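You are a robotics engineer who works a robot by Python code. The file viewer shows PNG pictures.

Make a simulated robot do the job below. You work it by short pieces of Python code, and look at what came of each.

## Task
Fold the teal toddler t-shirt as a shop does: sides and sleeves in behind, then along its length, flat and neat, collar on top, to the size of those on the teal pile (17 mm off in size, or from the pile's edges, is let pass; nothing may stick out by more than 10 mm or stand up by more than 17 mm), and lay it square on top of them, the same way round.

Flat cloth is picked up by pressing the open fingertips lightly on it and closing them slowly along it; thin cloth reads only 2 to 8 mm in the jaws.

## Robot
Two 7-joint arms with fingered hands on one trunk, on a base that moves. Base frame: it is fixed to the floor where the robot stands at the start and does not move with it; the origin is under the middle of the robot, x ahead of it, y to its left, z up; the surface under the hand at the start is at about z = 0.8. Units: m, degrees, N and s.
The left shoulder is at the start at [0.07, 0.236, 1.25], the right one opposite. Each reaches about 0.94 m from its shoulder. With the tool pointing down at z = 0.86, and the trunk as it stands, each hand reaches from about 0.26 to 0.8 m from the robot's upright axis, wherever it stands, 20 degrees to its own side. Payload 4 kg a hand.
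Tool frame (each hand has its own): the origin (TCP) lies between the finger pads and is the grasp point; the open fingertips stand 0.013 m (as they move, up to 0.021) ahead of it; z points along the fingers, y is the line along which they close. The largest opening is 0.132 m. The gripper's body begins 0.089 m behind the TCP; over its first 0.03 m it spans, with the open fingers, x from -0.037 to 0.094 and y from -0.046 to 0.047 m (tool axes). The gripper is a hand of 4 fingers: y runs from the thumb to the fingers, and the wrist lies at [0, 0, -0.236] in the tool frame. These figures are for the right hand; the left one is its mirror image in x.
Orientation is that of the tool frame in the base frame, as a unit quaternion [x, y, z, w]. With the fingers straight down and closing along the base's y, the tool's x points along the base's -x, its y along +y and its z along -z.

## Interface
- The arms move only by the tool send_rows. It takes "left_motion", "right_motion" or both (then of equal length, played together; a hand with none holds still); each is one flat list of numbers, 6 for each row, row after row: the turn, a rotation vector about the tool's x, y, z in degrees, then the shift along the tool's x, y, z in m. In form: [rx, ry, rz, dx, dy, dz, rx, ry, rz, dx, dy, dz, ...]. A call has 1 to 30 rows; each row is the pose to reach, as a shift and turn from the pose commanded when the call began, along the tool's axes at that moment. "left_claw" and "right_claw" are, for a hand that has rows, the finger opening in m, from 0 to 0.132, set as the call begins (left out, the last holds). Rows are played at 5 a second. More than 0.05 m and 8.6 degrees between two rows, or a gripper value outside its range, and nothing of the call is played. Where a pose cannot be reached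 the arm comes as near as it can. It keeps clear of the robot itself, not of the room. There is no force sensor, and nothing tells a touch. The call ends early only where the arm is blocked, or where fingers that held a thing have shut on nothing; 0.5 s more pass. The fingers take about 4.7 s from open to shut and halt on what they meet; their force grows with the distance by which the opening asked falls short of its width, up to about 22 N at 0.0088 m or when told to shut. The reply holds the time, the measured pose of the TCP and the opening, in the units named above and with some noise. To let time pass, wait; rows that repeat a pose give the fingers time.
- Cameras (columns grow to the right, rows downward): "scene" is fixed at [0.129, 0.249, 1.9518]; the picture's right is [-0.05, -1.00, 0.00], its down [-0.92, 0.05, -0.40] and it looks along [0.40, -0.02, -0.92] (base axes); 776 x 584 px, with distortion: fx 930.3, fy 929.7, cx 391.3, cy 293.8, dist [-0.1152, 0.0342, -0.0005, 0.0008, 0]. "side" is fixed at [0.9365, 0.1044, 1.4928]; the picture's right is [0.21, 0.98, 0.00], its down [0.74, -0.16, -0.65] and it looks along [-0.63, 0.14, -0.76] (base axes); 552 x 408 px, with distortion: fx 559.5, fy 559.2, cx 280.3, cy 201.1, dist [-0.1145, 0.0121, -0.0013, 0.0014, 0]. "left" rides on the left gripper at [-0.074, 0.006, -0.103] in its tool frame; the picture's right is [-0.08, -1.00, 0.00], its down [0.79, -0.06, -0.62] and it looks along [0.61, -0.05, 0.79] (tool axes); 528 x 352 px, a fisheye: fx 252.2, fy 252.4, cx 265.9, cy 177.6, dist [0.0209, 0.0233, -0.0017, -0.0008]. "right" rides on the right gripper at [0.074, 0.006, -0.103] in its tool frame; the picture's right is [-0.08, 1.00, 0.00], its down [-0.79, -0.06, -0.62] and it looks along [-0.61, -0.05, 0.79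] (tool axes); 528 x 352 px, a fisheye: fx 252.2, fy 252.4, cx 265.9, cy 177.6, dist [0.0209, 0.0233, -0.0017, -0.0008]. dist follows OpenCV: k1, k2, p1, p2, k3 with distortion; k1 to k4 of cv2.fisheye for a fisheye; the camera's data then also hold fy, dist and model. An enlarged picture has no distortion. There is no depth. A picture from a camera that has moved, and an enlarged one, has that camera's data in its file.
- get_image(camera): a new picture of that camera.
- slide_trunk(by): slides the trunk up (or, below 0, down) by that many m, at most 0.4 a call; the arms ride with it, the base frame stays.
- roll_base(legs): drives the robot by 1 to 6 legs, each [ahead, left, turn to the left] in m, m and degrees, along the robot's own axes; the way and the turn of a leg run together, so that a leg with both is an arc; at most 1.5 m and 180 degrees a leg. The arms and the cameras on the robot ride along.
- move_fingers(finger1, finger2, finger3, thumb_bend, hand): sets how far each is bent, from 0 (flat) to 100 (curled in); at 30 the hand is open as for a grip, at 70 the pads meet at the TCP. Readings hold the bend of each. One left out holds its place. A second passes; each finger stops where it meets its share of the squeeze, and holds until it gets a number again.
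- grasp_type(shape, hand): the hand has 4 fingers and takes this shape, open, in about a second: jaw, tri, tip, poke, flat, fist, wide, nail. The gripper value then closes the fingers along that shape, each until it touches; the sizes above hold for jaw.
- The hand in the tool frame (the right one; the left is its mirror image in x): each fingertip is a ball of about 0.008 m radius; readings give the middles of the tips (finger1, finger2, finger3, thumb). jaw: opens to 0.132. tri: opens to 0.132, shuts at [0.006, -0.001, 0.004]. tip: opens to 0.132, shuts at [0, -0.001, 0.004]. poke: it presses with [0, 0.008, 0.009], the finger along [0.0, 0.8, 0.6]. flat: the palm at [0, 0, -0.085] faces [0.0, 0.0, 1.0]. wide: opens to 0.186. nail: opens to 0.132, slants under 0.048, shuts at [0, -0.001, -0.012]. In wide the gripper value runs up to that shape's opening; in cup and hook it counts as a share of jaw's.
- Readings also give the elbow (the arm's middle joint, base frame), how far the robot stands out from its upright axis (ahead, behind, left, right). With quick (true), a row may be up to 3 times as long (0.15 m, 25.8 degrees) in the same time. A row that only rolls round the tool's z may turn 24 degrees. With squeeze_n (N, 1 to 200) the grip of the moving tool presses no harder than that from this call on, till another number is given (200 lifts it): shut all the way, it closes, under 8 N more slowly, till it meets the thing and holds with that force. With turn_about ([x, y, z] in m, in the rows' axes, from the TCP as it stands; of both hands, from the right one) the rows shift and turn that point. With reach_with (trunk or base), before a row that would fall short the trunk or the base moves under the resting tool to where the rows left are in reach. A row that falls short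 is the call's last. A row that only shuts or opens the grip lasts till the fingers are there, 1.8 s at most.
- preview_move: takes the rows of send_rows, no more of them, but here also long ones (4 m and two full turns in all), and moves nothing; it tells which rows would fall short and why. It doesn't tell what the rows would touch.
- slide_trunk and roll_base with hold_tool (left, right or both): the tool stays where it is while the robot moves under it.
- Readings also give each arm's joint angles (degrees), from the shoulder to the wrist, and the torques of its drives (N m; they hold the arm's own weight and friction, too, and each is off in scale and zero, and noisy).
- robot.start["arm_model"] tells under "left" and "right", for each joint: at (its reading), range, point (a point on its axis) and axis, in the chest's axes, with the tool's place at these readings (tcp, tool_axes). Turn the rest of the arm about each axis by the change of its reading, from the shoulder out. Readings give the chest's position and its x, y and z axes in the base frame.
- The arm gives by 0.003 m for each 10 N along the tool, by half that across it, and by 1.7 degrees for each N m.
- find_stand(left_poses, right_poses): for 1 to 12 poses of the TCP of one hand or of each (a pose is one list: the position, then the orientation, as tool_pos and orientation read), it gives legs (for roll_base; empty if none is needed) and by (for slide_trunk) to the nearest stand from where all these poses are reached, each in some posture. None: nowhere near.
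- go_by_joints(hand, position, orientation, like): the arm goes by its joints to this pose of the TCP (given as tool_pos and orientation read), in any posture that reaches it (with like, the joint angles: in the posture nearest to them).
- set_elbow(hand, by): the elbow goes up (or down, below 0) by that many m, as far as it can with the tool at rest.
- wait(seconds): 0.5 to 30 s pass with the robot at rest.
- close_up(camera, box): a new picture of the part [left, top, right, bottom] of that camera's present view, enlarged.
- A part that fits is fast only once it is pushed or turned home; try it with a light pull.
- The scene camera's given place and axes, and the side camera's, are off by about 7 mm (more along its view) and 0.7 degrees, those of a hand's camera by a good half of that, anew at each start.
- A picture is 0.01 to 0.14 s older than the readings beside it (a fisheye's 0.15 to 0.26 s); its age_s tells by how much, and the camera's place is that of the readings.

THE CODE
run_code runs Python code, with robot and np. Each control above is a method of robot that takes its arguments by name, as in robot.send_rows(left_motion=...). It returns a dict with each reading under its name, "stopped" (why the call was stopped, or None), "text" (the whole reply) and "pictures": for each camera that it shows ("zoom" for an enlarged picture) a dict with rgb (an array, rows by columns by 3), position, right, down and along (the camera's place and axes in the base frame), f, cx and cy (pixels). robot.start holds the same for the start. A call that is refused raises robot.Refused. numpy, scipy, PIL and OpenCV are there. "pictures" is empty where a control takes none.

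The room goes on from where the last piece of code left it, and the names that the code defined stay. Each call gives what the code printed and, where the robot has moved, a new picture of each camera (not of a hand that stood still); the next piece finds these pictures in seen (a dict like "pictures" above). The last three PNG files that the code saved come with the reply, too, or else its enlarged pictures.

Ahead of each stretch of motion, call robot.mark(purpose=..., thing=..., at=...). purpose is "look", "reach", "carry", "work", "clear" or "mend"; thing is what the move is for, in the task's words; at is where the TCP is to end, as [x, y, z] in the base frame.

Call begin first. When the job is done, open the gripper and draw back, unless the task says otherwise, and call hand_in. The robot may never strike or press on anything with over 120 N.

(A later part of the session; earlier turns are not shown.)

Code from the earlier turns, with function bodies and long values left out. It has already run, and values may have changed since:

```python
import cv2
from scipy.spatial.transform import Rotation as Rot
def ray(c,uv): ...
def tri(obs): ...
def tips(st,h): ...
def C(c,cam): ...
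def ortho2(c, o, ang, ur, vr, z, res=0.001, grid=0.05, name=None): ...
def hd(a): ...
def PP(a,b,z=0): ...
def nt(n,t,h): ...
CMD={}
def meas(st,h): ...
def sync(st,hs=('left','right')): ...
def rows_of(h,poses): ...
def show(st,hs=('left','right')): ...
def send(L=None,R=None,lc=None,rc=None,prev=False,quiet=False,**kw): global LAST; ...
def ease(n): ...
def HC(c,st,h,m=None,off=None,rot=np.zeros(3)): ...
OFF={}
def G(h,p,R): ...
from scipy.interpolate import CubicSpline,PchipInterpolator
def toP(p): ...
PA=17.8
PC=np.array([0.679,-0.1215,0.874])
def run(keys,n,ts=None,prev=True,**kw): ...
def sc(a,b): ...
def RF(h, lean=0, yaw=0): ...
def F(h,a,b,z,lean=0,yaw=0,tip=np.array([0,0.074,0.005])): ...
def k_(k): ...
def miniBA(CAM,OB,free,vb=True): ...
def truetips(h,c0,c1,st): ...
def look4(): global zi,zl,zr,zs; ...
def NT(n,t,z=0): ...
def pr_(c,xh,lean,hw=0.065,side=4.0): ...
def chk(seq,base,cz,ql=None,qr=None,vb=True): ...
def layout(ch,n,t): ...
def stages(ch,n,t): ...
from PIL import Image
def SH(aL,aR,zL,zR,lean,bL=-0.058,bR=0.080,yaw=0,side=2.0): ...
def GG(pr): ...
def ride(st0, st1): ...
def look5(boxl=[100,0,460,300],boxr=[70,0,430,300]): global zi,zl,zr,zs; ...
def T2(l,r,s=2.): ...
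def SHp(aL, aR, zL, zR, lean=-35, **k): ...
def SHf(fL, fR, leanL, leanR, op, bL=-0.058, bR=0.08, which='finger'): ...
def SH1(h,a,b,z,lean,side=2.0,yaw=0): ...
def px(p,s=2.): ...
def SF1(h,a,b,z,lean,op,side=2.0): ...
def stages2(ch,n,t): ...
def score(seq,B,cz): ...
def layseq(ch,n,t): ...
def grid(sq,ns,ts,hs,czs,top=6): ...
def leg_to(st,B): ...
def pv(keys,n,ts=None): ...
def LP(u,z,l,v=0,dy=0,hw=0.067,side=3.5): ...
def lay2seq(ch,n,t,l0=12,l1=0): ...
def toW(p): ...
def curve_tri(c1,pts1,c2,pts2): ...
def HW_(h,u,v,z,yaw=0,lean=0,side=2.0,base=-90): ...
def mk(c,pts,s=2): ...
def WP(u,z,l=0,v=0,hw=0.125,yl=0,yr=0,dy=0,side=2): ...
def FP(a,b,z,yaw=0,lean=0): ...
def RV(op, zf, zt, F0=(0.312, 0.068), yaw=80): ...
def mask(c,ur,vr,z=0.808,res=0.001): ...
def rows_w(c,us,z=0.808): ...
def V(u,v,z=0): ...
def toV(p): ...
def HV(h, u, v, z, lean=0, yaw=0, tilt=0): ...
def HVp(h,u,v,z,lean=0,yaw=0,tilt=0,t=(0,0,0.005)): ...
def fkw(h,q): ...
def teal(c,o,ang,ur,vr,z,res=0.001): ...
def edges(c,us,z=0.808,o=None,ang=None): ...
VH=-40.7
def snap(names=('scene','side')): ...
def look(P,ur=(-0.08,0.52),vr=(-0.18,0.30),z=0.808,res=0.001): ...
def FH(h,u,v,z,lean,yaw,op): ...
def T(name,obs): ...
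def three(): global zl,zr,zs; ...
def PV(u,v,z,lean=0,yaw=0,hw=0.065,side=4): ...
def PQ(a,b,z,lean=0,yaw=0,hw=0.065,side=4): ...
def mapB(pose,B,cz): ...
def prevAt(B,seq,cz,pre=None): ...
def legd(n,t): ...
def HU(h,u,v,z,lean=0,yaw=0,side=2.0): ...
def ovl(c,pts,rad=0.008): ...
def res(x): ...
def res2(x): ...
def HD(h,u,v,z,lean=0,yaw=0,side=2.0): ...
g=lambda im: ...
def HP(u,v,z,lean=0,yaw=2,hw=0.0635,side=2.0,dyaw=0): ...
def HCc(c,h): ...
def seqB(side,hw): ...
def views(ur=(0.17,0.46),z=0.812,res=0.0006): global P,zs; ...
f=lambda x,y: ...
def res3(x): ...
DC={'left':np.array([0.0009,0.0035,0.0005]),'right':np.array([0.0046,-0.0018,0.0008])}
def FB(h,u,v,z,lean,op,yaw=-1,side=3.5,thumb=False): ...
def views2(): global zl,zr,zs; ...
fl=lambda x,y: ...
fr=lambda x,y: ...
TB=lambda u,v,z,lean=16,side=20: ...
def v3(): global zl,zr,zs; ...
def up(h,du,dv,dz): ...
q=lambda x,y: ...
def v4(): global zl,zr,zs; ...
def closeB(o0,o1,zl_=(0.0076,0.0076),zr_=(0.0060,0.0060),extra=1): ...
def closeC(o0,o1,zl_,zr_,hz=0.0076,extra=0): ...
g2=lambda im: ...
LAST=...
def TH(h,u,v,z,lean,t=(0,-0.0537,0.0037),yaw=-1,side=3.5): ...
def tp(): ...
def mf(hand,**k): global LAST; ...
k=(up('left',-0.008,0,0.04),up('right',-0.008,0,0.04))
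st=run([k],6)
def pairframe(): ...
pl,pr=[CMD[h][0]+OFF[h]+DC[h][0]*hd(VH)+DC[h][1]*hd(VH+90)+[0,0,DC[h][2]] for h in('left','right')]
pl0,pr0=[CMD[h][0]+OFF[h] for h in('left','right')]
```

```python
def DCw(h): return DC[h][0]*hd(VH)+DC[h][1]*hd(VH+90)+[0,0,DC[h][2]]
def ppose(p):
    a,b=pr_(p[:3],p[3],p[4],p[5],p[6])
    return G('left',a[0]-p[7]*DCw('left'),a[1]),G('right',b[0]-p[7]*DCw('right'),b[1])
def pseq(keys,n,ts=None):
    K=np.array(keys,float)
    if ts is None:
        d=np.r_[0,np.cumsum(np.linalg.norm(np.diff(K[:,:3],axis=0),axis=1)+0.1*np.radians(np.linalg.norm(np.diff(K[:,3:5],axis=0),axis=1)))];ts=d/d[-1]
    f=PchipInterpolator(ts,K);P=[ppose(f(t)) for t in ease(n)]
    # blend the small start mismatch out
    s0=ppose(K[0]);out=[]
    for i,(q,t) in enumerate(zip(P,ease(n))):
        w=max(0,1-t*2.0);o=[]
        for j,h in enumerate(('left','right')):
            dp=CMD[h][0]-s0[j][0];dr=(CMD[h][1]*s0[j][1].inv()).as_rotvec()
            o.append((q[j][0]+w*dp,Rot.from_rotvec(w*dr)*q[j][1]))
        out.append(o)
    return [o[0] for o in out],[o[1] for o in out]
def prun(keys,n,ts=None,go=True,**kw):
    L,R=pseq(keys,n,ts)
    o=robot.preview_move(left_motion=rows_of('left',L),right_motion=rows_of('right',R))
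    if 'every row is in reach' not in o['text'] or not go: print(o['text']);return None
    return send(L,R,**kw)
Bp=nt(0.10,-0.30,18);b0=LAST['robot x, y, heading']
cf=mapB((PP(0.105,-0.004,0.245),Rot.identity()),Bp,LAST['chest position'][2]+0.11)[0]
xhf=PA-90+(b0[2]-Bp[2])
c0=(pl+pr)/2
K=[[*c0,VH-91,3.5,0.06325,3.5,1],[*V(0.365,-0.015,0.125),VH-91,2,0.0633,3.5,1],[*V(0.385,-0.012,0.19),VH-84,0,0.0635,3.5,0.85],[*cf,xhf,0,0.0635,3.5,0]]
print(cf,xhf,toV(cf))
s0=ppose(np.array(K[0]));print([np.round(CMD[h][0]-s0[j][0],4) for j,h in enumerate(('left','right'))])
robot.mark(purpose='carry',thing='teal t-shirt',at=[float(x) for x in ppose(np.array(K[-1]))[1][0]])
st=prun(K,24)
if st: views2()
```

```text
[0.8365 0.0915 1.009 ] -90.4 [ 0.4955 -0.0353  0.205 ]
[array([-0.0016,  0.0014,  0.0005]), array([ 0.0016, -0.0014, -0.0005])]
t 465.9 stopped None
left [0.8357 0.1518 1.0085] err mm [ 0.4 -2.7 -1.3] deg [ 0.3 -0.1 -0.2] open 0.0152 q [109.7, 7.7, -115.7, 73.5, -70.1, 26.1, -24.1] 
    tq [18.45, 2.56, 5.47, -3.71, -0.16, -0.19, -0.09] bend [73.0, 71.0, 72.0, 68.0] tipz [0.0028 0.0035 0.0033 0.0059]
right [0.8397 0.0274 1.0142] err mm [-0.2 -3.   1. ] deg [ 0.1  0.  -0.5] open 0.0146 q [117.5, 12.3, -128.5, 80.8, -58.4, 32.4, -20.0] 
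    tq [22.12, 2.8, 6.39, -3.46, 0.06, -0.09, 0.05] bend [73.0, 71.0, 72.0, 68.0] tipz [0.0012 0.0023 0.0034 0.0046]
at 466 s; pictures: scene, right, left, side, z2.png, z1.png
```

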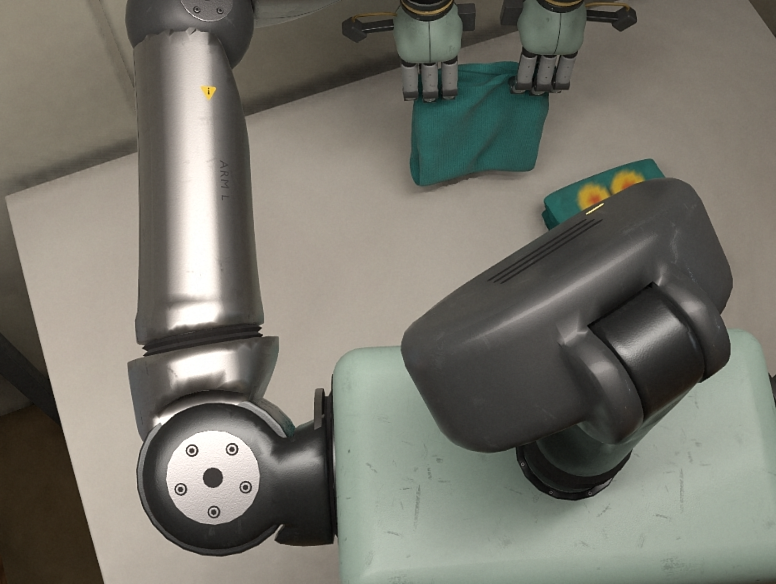

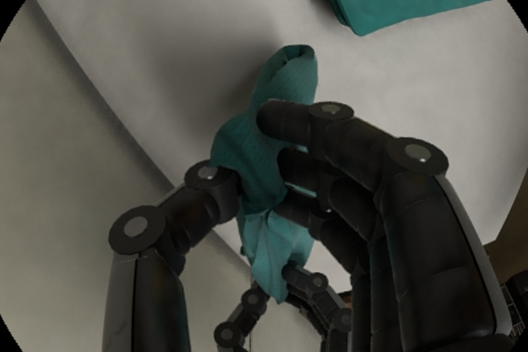

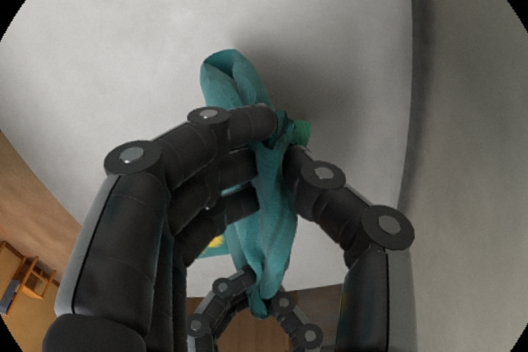

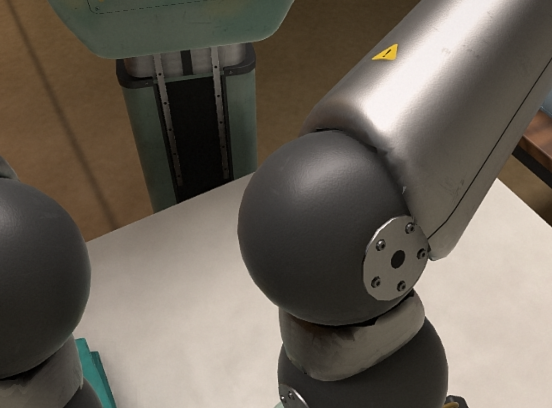

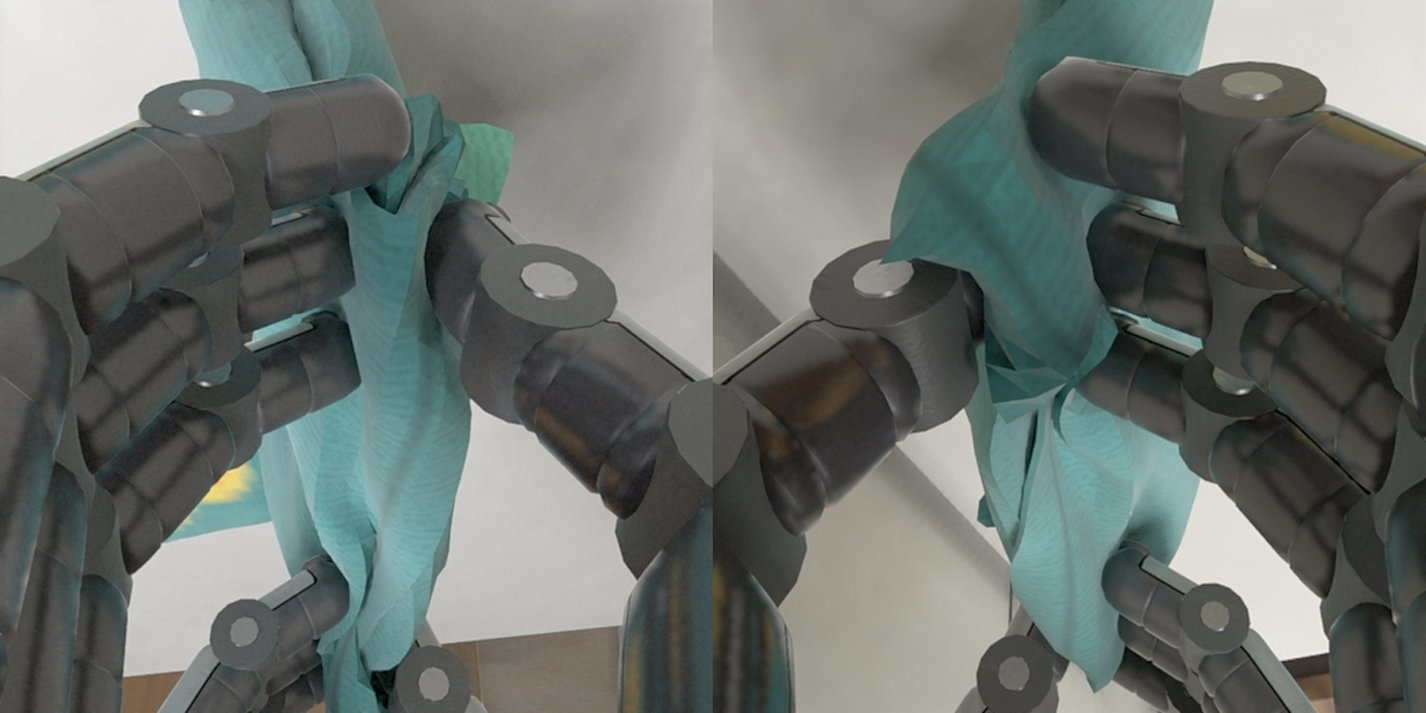

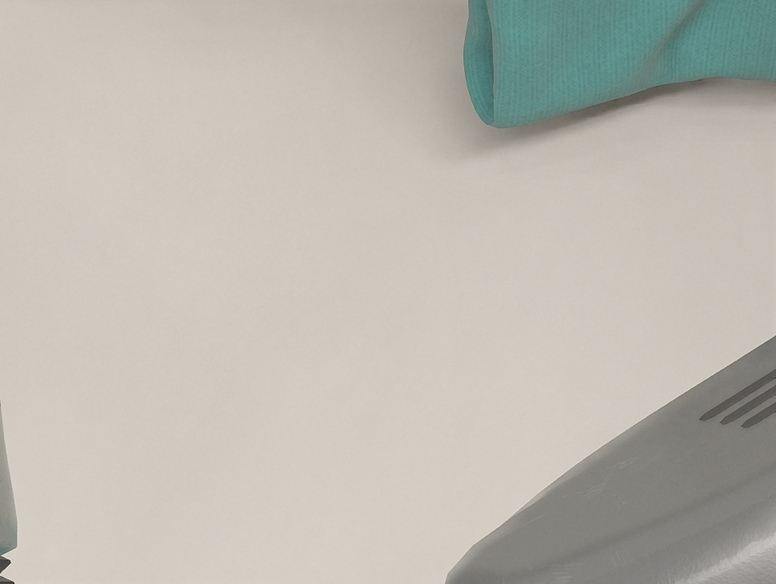

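```python
zs=robot.close_up(camera='scene',box=[370,20,610,200])['pictures']['zoom']
Image.fromarray(g(zs['rgb'])).save('z1.png')
zl=robot.close_up(camera='left',box=[160,20,340,200])['pictures']['zoom']
zr=robot.close_up(camera='right',box=[190,20,370,200])['pictures']['zoom']
print(zl['rgb'].shape)
Image.fromarray(g(np.hstack([zl['rgb'],zr['rgb']]))).save('z2.png')
```

```text
(528, 528, 3)
at 466 s; pictures: z1.png, z2.png
```

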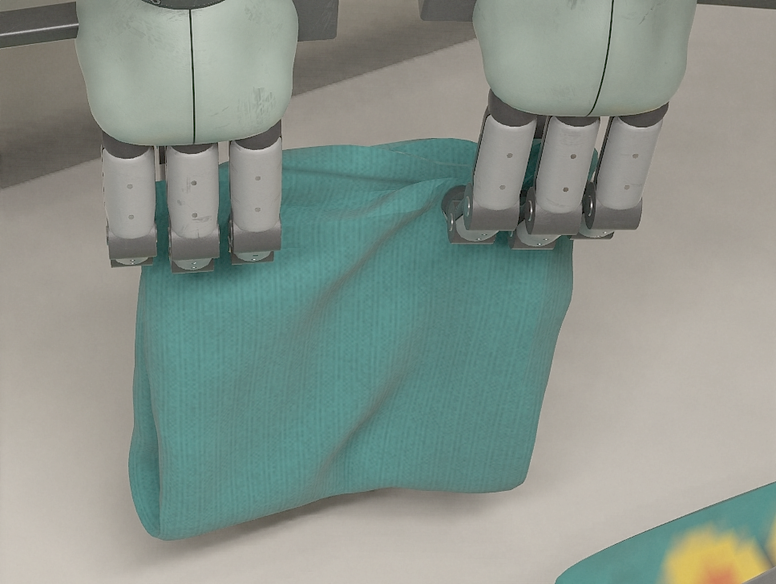

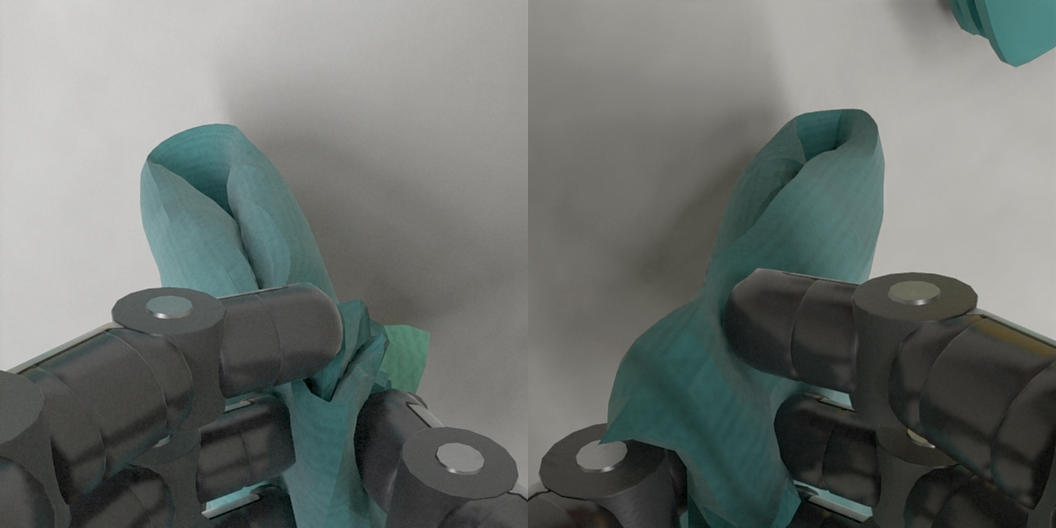

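```python
cs=C(zs,'scene');cl=HC(zl,LAST,'left');cr=HC(zr,LAST,'right')
A,e=tri([(cs,(163,539)),(cl,(200,126))]);print(A,e)
Bq,e=tri([(cs,(515,488)),(cr,(835-528,110))]);print(Bq,e)
mid=(meas(LAST,'left')[0]+OFF['left']+meas(LAST,'right')[0]+OFF['right'])/2
print(mid,A-mid,Bq-mid,np.linalg.norm(A-Bq))
print(LAST['chest position'],LAST['trunk travel left (down, up)'])
```

```text
[0.794  0.1626 0.8379] [array([-9.3,  3. ]), array([ 2.3, 12.6])]
[0.8044 0.004  0.8514] [array([0.5, 0.2]), array([-0.3,  0.8])]
[0.8367 0.0886 1.0089] [-0.0427  0.074  -0.171 ] [-0.0322 -0.0846 -0.1574] 0.15954917610058783
[0.2313, 0.1183, 1.2729] [-0.753, 0.187]
at 466 s; pictures: none, as the robot has not moved
```

```python
robot.mark(purpose='carry',thing='teal t-shirt',at=[float(x) for x in PP(0.105,0.06,0.245)])
st=robot.slide_trunk(by=0.11);LAST=st;sync(st);print(st['stopped'],st['chest position'])
leg=leg_to(st,Bp);print(leg)
st=robot.roll_base(legs=[leg]);LAST=st;sync(st);print(st['stopped'],st['robot x, y, heading'],st['chest position'])
show(st)
for h in('left','right'): print(toP(meas(st,h)[0]+OFF[h]))
```

```text
None [0.2322, 0.1178, 1.3823]
[-0.09285649481579983, -0.3612424327709886, 18.19999999999999]
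None [0.188, -0.2538, 18.3] [0.1967, -0.2483, 1.3823]
t 471.8 stopped None
left [ 0.7595 -0.0265  1.1184] err mm [0. 0. 0.] deg [0. 0. 0.] open 0.0152 q [109.8, 7.6, -115.9, 73.7, -69.9, 26.2, -23.9] 
    tq [17.84, 1.76, 5.07, -4.37, -0.21, 0.02, -0.08] bend [73.0, 71.0, 72.0, 68.0] tipz [0.0028 0.0035 0.0033 0.0059]
right [ 0.8027 -0.1433  1.1242] err mm [0. 0. 0.] deg [0. 0. 0.] open 0.0143 q [117.1, 12.7, -127.6, 80.7, -59.3, 31.9, -20.4] 
    tq [21.12, 1.43, 6.04, -3.9, 0.26, 0.09, -0.04] bend [73.0, 71.0, 72.0, 68.0] tipz [0.0012 0.0023 0.0034 0.0046]
[ 0.1074 -0.0658  0.2436]
[0.1068 0.0597 0.246 ]
at 472 s; pictures: scene, right, left, side
```

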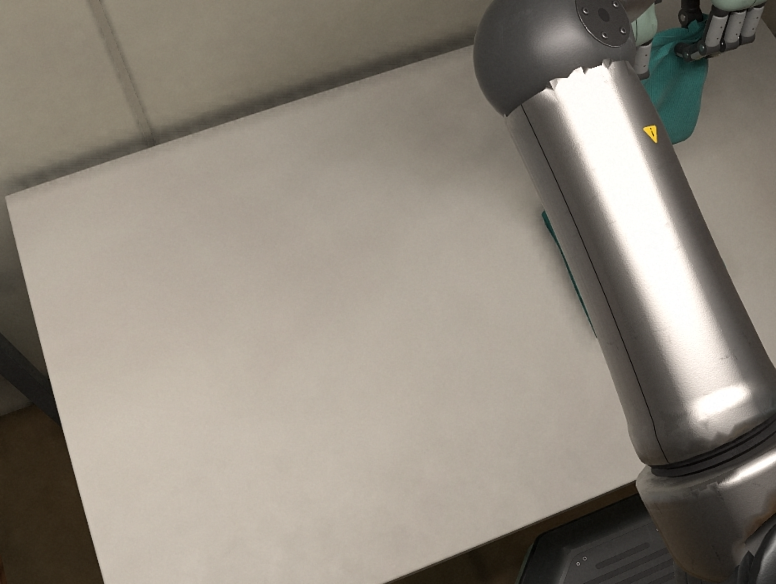

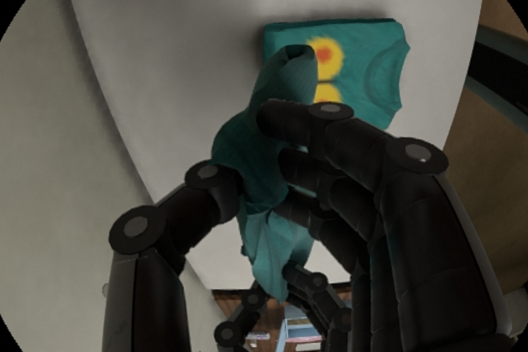

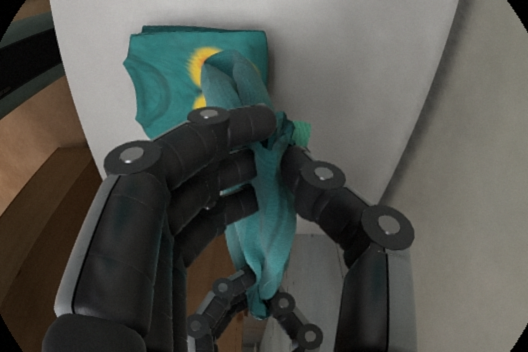

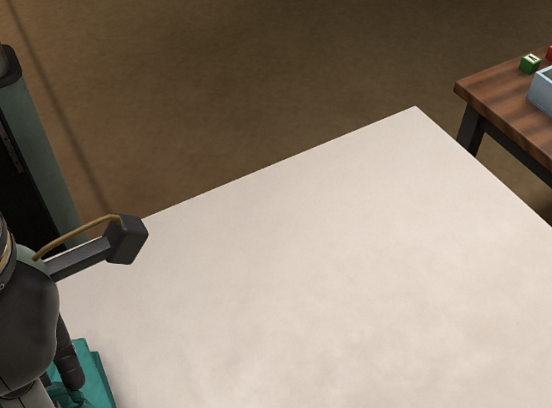

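```python
zl=robot.close_up(camera='left',box=[110,10,300,170])['pictures']['zoom']
zr=robot.close_up(camera='right',box=[240,5,430,165])['pictures']['zoom']
cl=HC(zl,LAST,'left');cr=HC(zr,LAST,'right')
ims=[g(ortho2(c,PC,PA,(-0.14,0.14),(-0.12,0.12),0.874-0.004,0.0004,0.02)) for c in (cl,cr)]
Image.fromarray(np.hstack(ims)).save('z1.png')
Image.fromarray(g(np.hstack([zl['rgb'],zr['rgb']]))).save('z2.png')
zs=robot.close_up(camera='scene',box=[600,0,776,160])['pictures']['zoom']
Image.fromarray(g(zs['rgb'])).save('z3.png')
print(zl['rgb'].shape,zs['rgb'].shape)
```

```text
(528, 528, 3) (584, 776, 3)
at 473 s; pictures: z1.png, z2.png, z3.png
```

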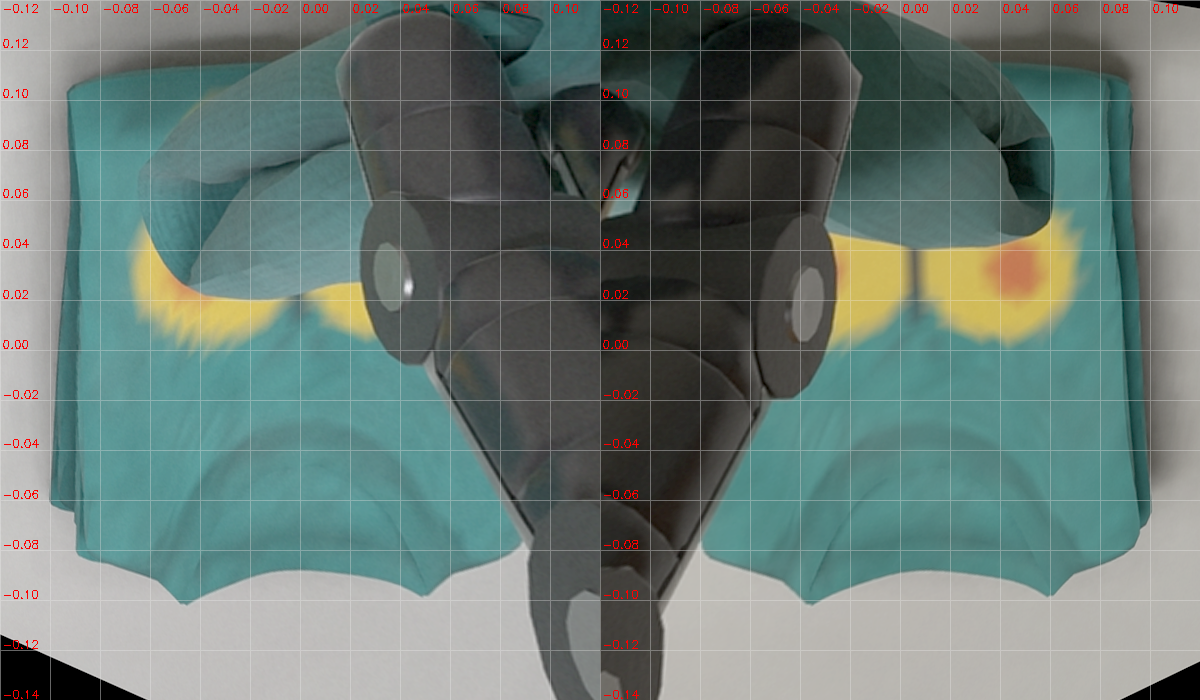

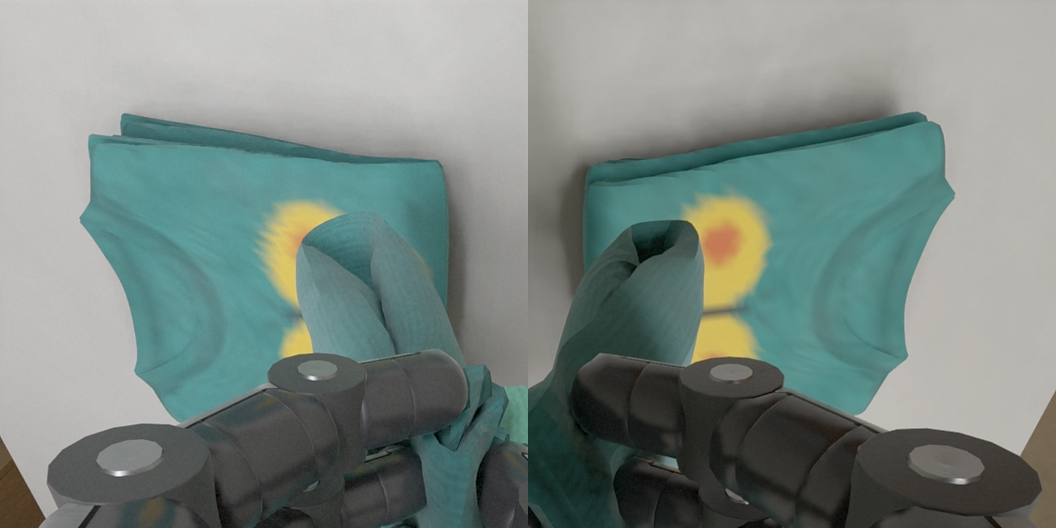

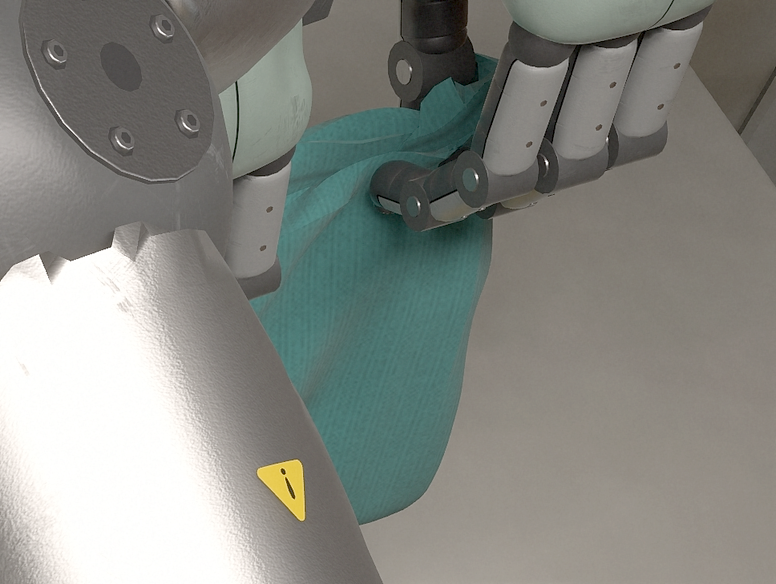

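```python
def KP(a,b,z,lean,yaw=0,hw=0.0635,side=3.5): return [*PP(a,b,z),PA-90+yaw,lean,hw,side,0]
def tpp():
    for h in ('left','right'): print(h,np.round([toP(p+OFF[h]) for p in tips(LAST,h)],4).tolist())
def wide():
    global zl,zr,cl,cr
    zl=robot.close_up(camera='left',box=[90,10,420,300])['pictures']['zoom']
    zr=robot.close_up(camera='right',box=[110,10,440,300])['pictures']['zoom']
    cl=HC(zl,LAST,'left');cr=HC(zr,LAST,'right')
    Image.fromarray(g(cv2.resize(np.hstack([zl['rgb'],zr['rgb']]),None,fx=1.35,fy=1.35,interpolation=cv2.INTER_CUBIC))).save('z2.png')
K=[KP(0.107,-0.003,0.245,0),KP(0.122,-0.003,0.168,-12)]
robot.mark(purpose='carry',thing='teal t-shirt',at=[float(x) for x in ppose(np.array(K[-1]))[1][0]])
st=prun(K,10);KC=K[-1]
tpp();wide()
```

```text
t 475.4 stopped None
left [ 0.773  -0.0207  1.0422] err mm [-0.1  0.7 -0.6] deg [0.  0.1 0. ] open 0.0152 q [103.3, 11.4, -117.4, 83.3, -59.7, 5.2, -17.7] 
    tq [18.43, 1.8, 6.04, -2.93, -0.04, -0.34, -0.06] bend [73.0, 71.0, 72.0, 68.0] tipz [0.0028 0.0035 0.0033 0.0059]
right [ 0.8169 -0.1382  1.046 ] err mm [-0.5  1.2 -0.2] deg [ 0.2 -0.   0. ] open 0.0143 q [108.8, 17.1, -125.8, 88.7, -52.9, 8.0, -17.3] 
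    tq [21.75, 2.12, 7.11, -2.2, 0.26, -0.27, 0.03] bend [73.0, 71.0, 72.0, 68.0] tipz [0.0012 0.0023 0.0034 0.0046]
left [[0.1202, -0.0895, 0.1628], [0.1146, -0.0672, 0.1623], [0.1163, -0.044, 0.1643], [0.1395, -0.0666, 0.1651]]
right [[0.1194, 0.0825, 0.1645], [0.114, 0.0591, 0.1638], [0.1174, 0.0359, 0.1649], [0.1373, 0.059, 0.1664]]
at 476 s; pictures: scene, right, left, side, z2.png
```

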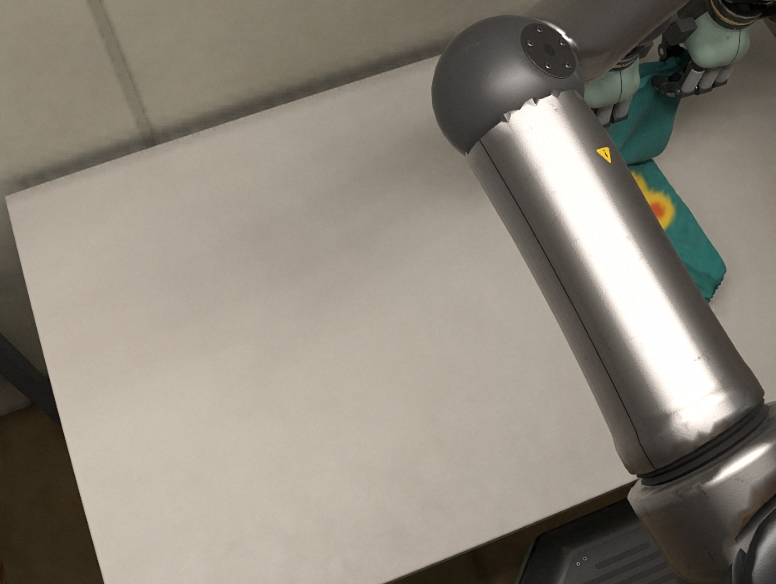

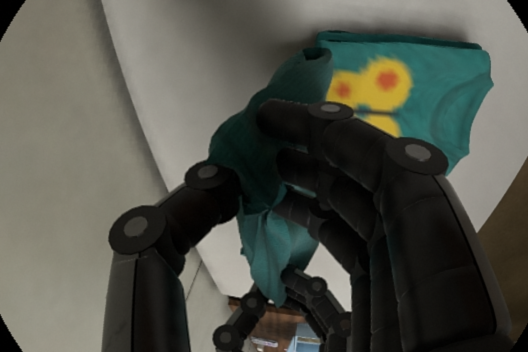

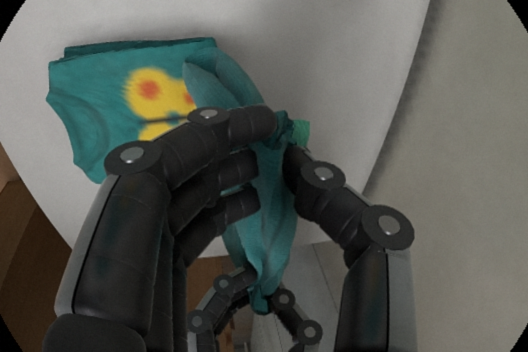

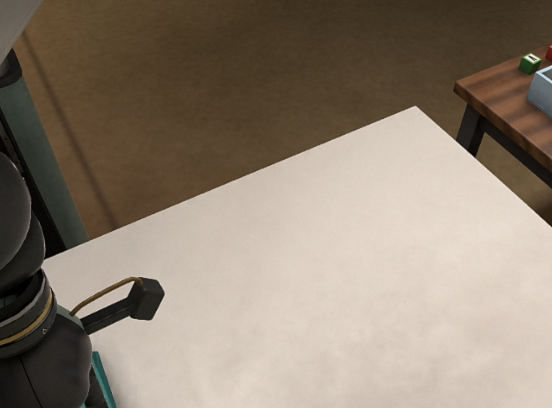

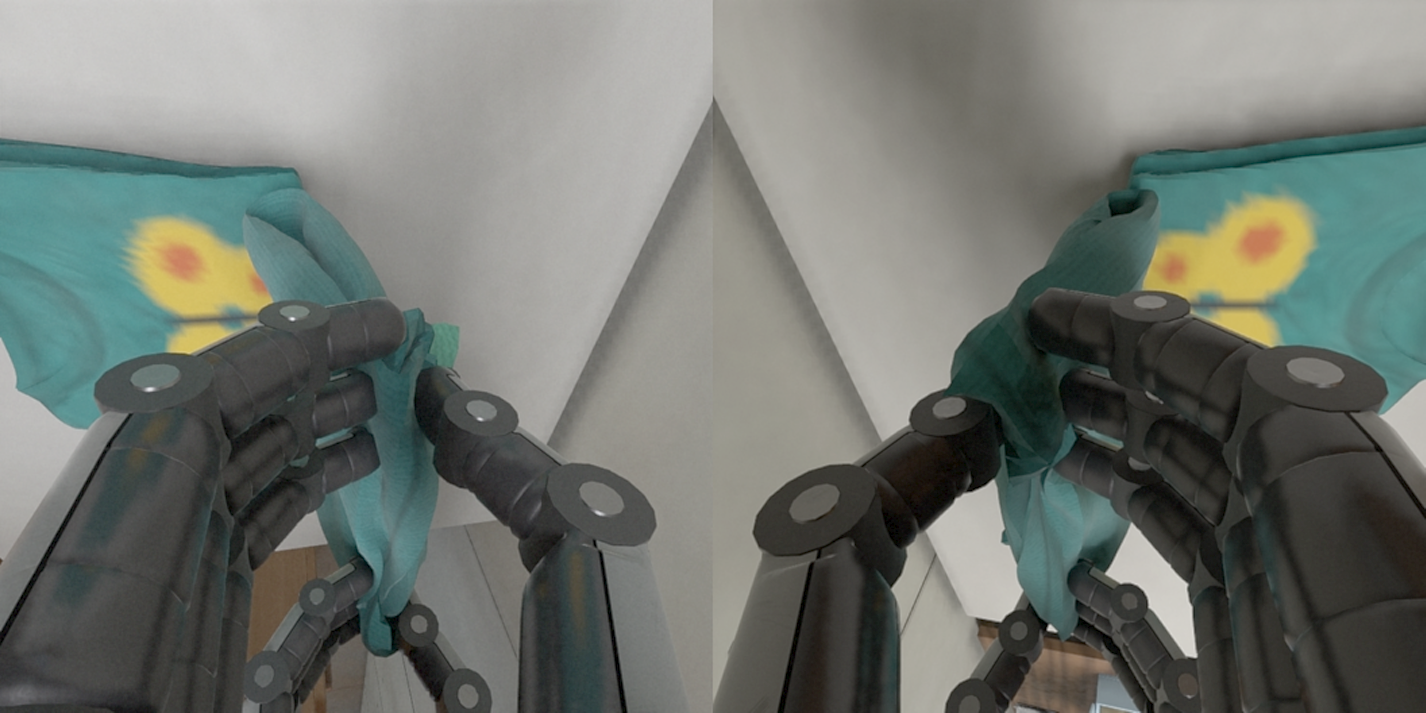

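```python
def orth(z=0.870,ar=(-0.14,0.15),name='z1.png',res=0.0004):
    S=snap(('left','right'))
    cs_=[HC(S[h],LAST,h) for h in('left','right')]
    ims=[g(ortho2(c,PC,PA,ar,(-0.12,0.12),z,res,0.02)) for c in cs_]
    Image.fromarray(np.hstack(ims)).save(name)
zl=robot.close_up(camera='left',box=[150,15,270,135])['pictures']['zoom']
zr=robot.close_up(camera='right',box=[250,15,370,135])['pictures']['zoom']
cl=HC(zl,LAST,'left');cr=HC(zr,LAST,'right')
Image.fromarray(np.hstack([g(ortho2(c,PC,PA,(0.03,0.17),br,0.870,0.00025,0.02)) for c,br in ((cl,(-0.12,0.0)),(cr,(0.0,0.12)))])).save('z1.png')
zs=robot.close_up(camera='scene',box=[580,50,740,210])['pictures']['zoom']
Image.fromarray(g(zs['rgb'])).save('z3.png')
```

```text
at 476 s; pictures: z1.png, z3.png
```

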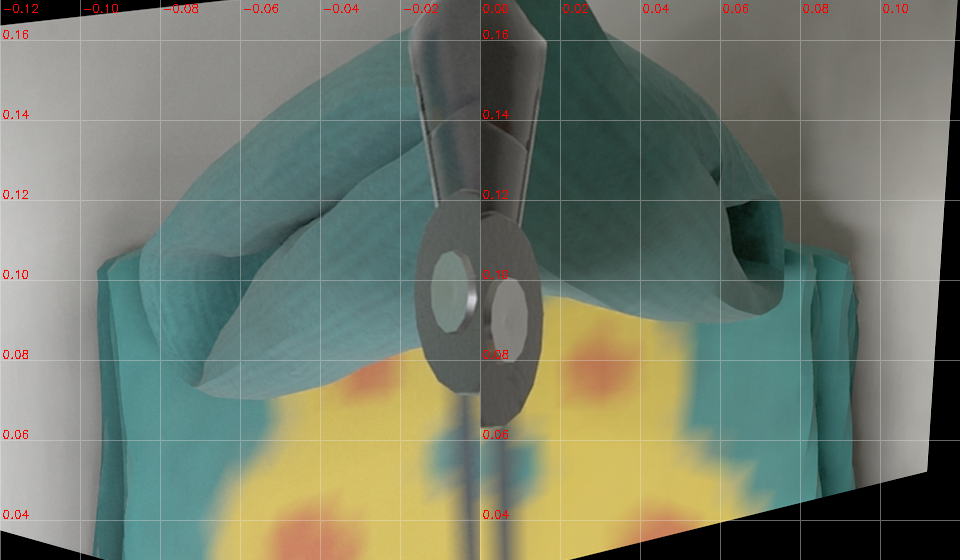

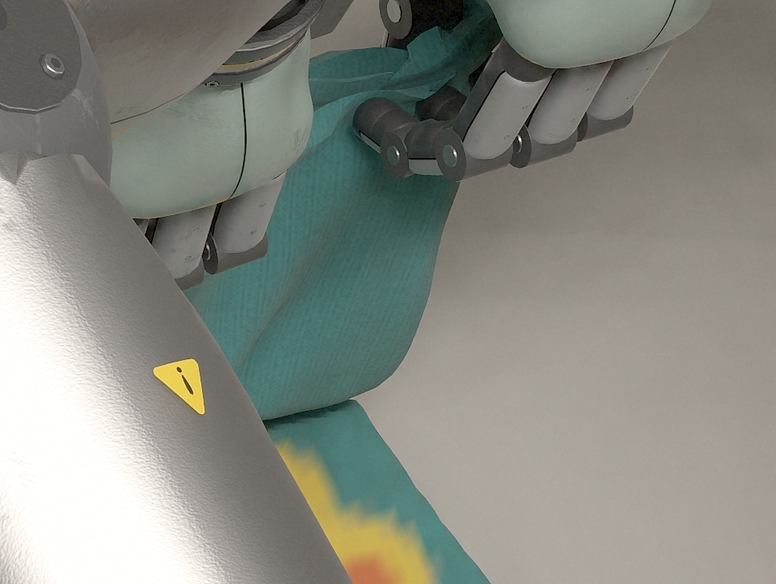

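```python
K=[KC,KP(0.146,-0.003,0.171,-19),KP(0.146,-0.003,0.153,-22),KP(0.10,-0.003,0.130,-25),KP(0.045,-0.003,0.086,-27)]
robot.mark(purpose='carry',thing='teal t-shirt',at=[float(x) for x in ppose(np.array(K[-1]))[1][0]])
st=prun(K,20,ts=[0,0.25,0.42,0.68,1]);KC=K[-1]
tpp();wide();orth()
```

```text
t 480.2 stopped None
left [ 0.6991 -0.0442  0.9608] err mm [-0.7  0.7  0. ] deg [-0.3  0.  -0.1] open 0.0152 q [96.1, 14.1, -123.4, 106.1, -52.7, -29.5, -3.4] 
    tq [15.77, 1.07, 5.65, -0.76, 0.01, -0.71, -0.11] bend [73.0, 71.0, 72.0, 68.0] tipz [0.0028 0.0021 0.0025 0.0059]
right [ 0.7434 -0.1622  0.9646] err mm [-0.7  0.7  0.4] deg [-0.1  0.  -0.1] open 0.0143 q [97.1, 23.0, -124.7, 110.2, -50.9, -30.9, -8.5] 
    tq [18.48, 1.35, 7.01, 0.8, 0.35, -0.36, -0.06] bend [73.0, 71.0, 72.0, 68.0] tipz [0.0012 0.0023 0.0034 0.0046]
left [[0.044, -0.0897, 0.0809], [0.0387, -0.0673, 0.0807], [0.0408, -0.0445, 0.083], [0.062, -0.0668, 0.0883]]
right [[0.043, 0.0829, 0.0827], [0.038, 0.0595, 0.0805], [0.041, 0.0363, 0.0823], [0.0598, 0.0594, 0.089]]
at 480 s; pictures: scene, right, left, side, z2.png, z1.png
```

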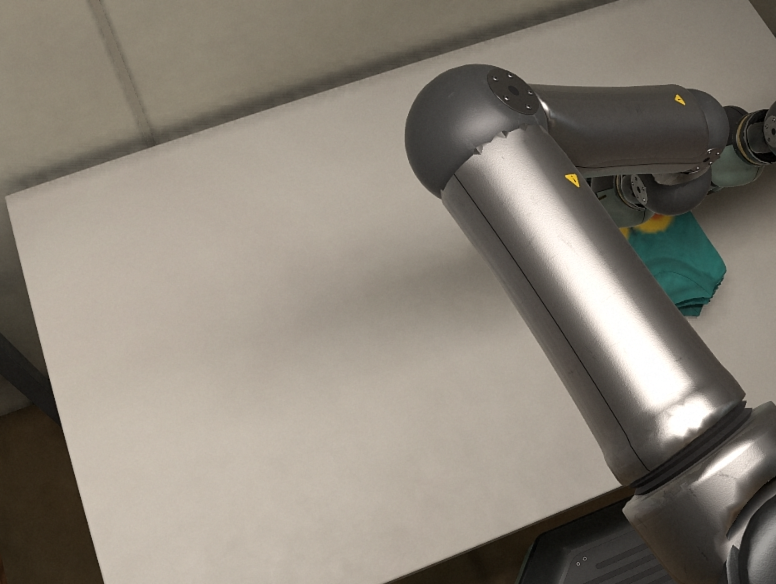

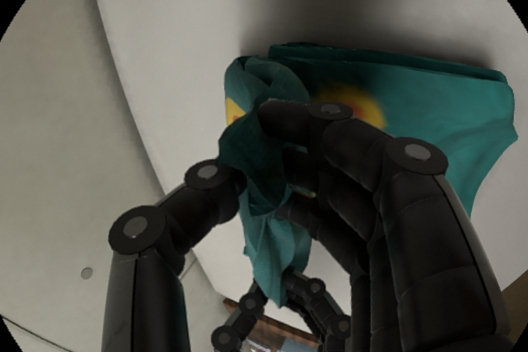

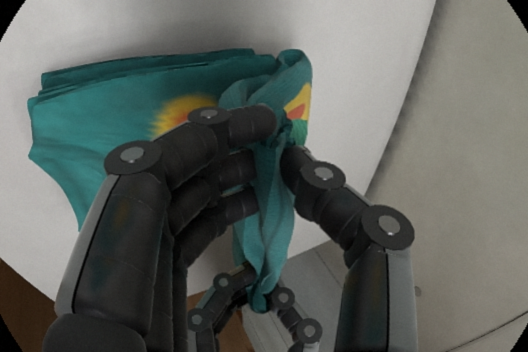

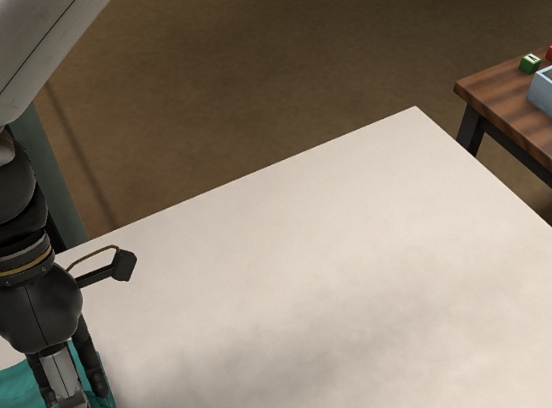

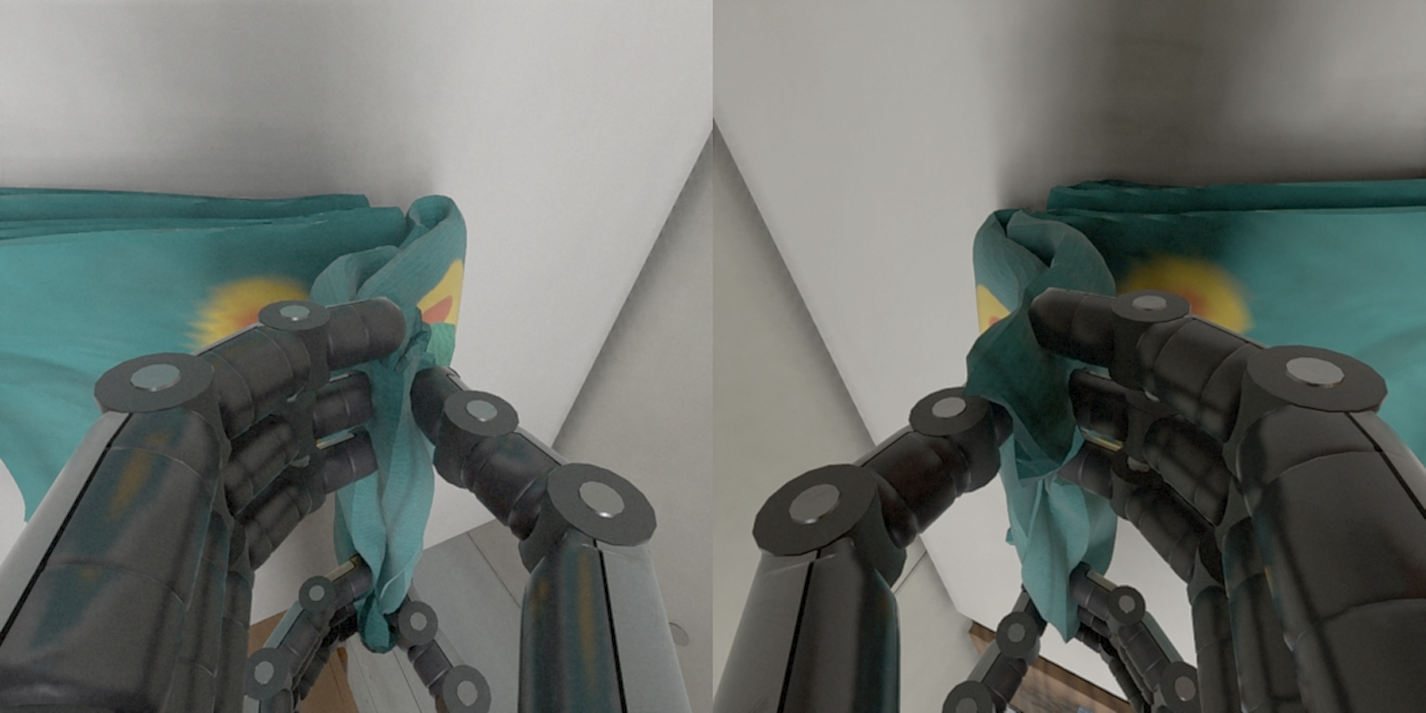

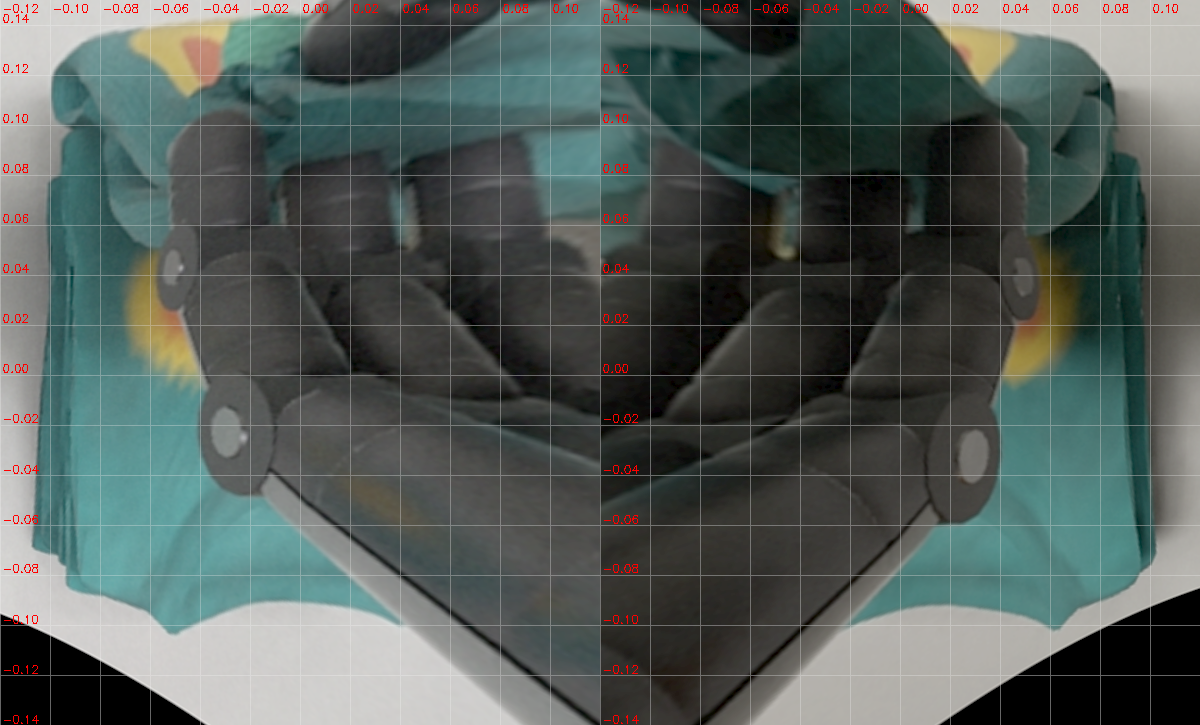

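```python
S=snap(('left','right'))
for h,pts,xs in (('right',[(331,108),(415,153),(207,172),(135,226)],[0.032,0.033,0.009,0.011]),('left',[(209,116),(133,155),(324,173),(388,224)],[-0.032,-0.033,-0.009,-0.011])):
    c=HC(S[h],LAST,h);p,R=meas(LAST,h);p=p+OFF[h]
    o=R.inv().apply(c['position']-p)
    for uv,x in zip(pts,xs):
        d=R.inv().apply(ray(c,uv)[0]);q=o+d*(x-o[0])/d[0]
        print(h,uv,np.round(q,4),'rel z now',np.round(R.apply(q)[2],4))
```

```text
right (331, 108) [ 0.032   0.0243 -0.0106] rel z now -0.0033
right (415, 153) [ 0.033   0.0412 -0.0449] rel z now 0.0195
right (207, 172) [ 0.009  -0.0264 -0.0148] rel z now 0.0247
right (135, 226) [ 0.011  -0.0466 -0.0463] rel z now 0.0617
left (209, 116) [-0.032   0.0206 -0.0167] rel z now 0.0036
left (133, 155) [-0.033   0.0372 -0.046 ] rel z now 0.0222
left (324, 173) [-0.009  -0.0274 -0.0155] rel z now 0.0257
left (388, 224) [-0.011  -0.0461 -0.0459] rel z now 0.061
at 480 s; pictures: none, as the robot has not moved
```

```python
K=[KC,KP(0.005,-0.001,0.050,-32),KP(-0.030,0.0,0.026,-36)]
robot.mark(purpose='carry',thing='teal t-shirt',at=[float(x) for x in ppose(np.array(K[-1]))[1][0]])
st=prun(K,11);KC=K[-1]
tpp();wide();orth(z=0.880)
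```

```text
t 482.9 stopped None
left [ 0.6296 -0.0704  0.9005] err mm [ 0.3  0.3 -0.3] deg [-0.2  0.   0. ] open 0.0152 q [83.7, 9.2, -127.3, 111.8, -57.6, -55.4, 8.2] 
    tq [13.34, -0.78, 5.16, 1.54, -0.26, -0.6, -0.06] bend [73.0, 71.0, 72.0, 68.0] tipz [0.0028 0.0021 0.0025 0.0059]
right [ 0.6732 -0.1884  0.9045] err mm [-0.4  0.3  0.3] deg [0.1 0.1 0. ] open 0.0143 q [81.9, 24.6, -125.7, 117.5, -48.7, -59.4, -8.2] 
    tq [15.74, 1.83, 6.21, 3.89, 0.45, -0.57, -0.05] bend [73.0, 71.0, 72.0, 68.0] tipz [0.0012 0.0023 0.0034 0.0046]
left [[-0.0295, -0.086, 0.0206], [-0.0346, -0.0635, 0.0196], [-0.0328, -0.0408, 0.0221], [-0.0128, -0.0632, 0.0307]]
right [[-0.0313, 0.0863, 0.0223], [-0.0358, 0.063, 0.0195], [-0.0332, 0.0398, 0.0218], [-0.0156, 0.0629, 0.0313]]
at 483 s; pictures: scene, right, left, side, z2.png, z1.png
```

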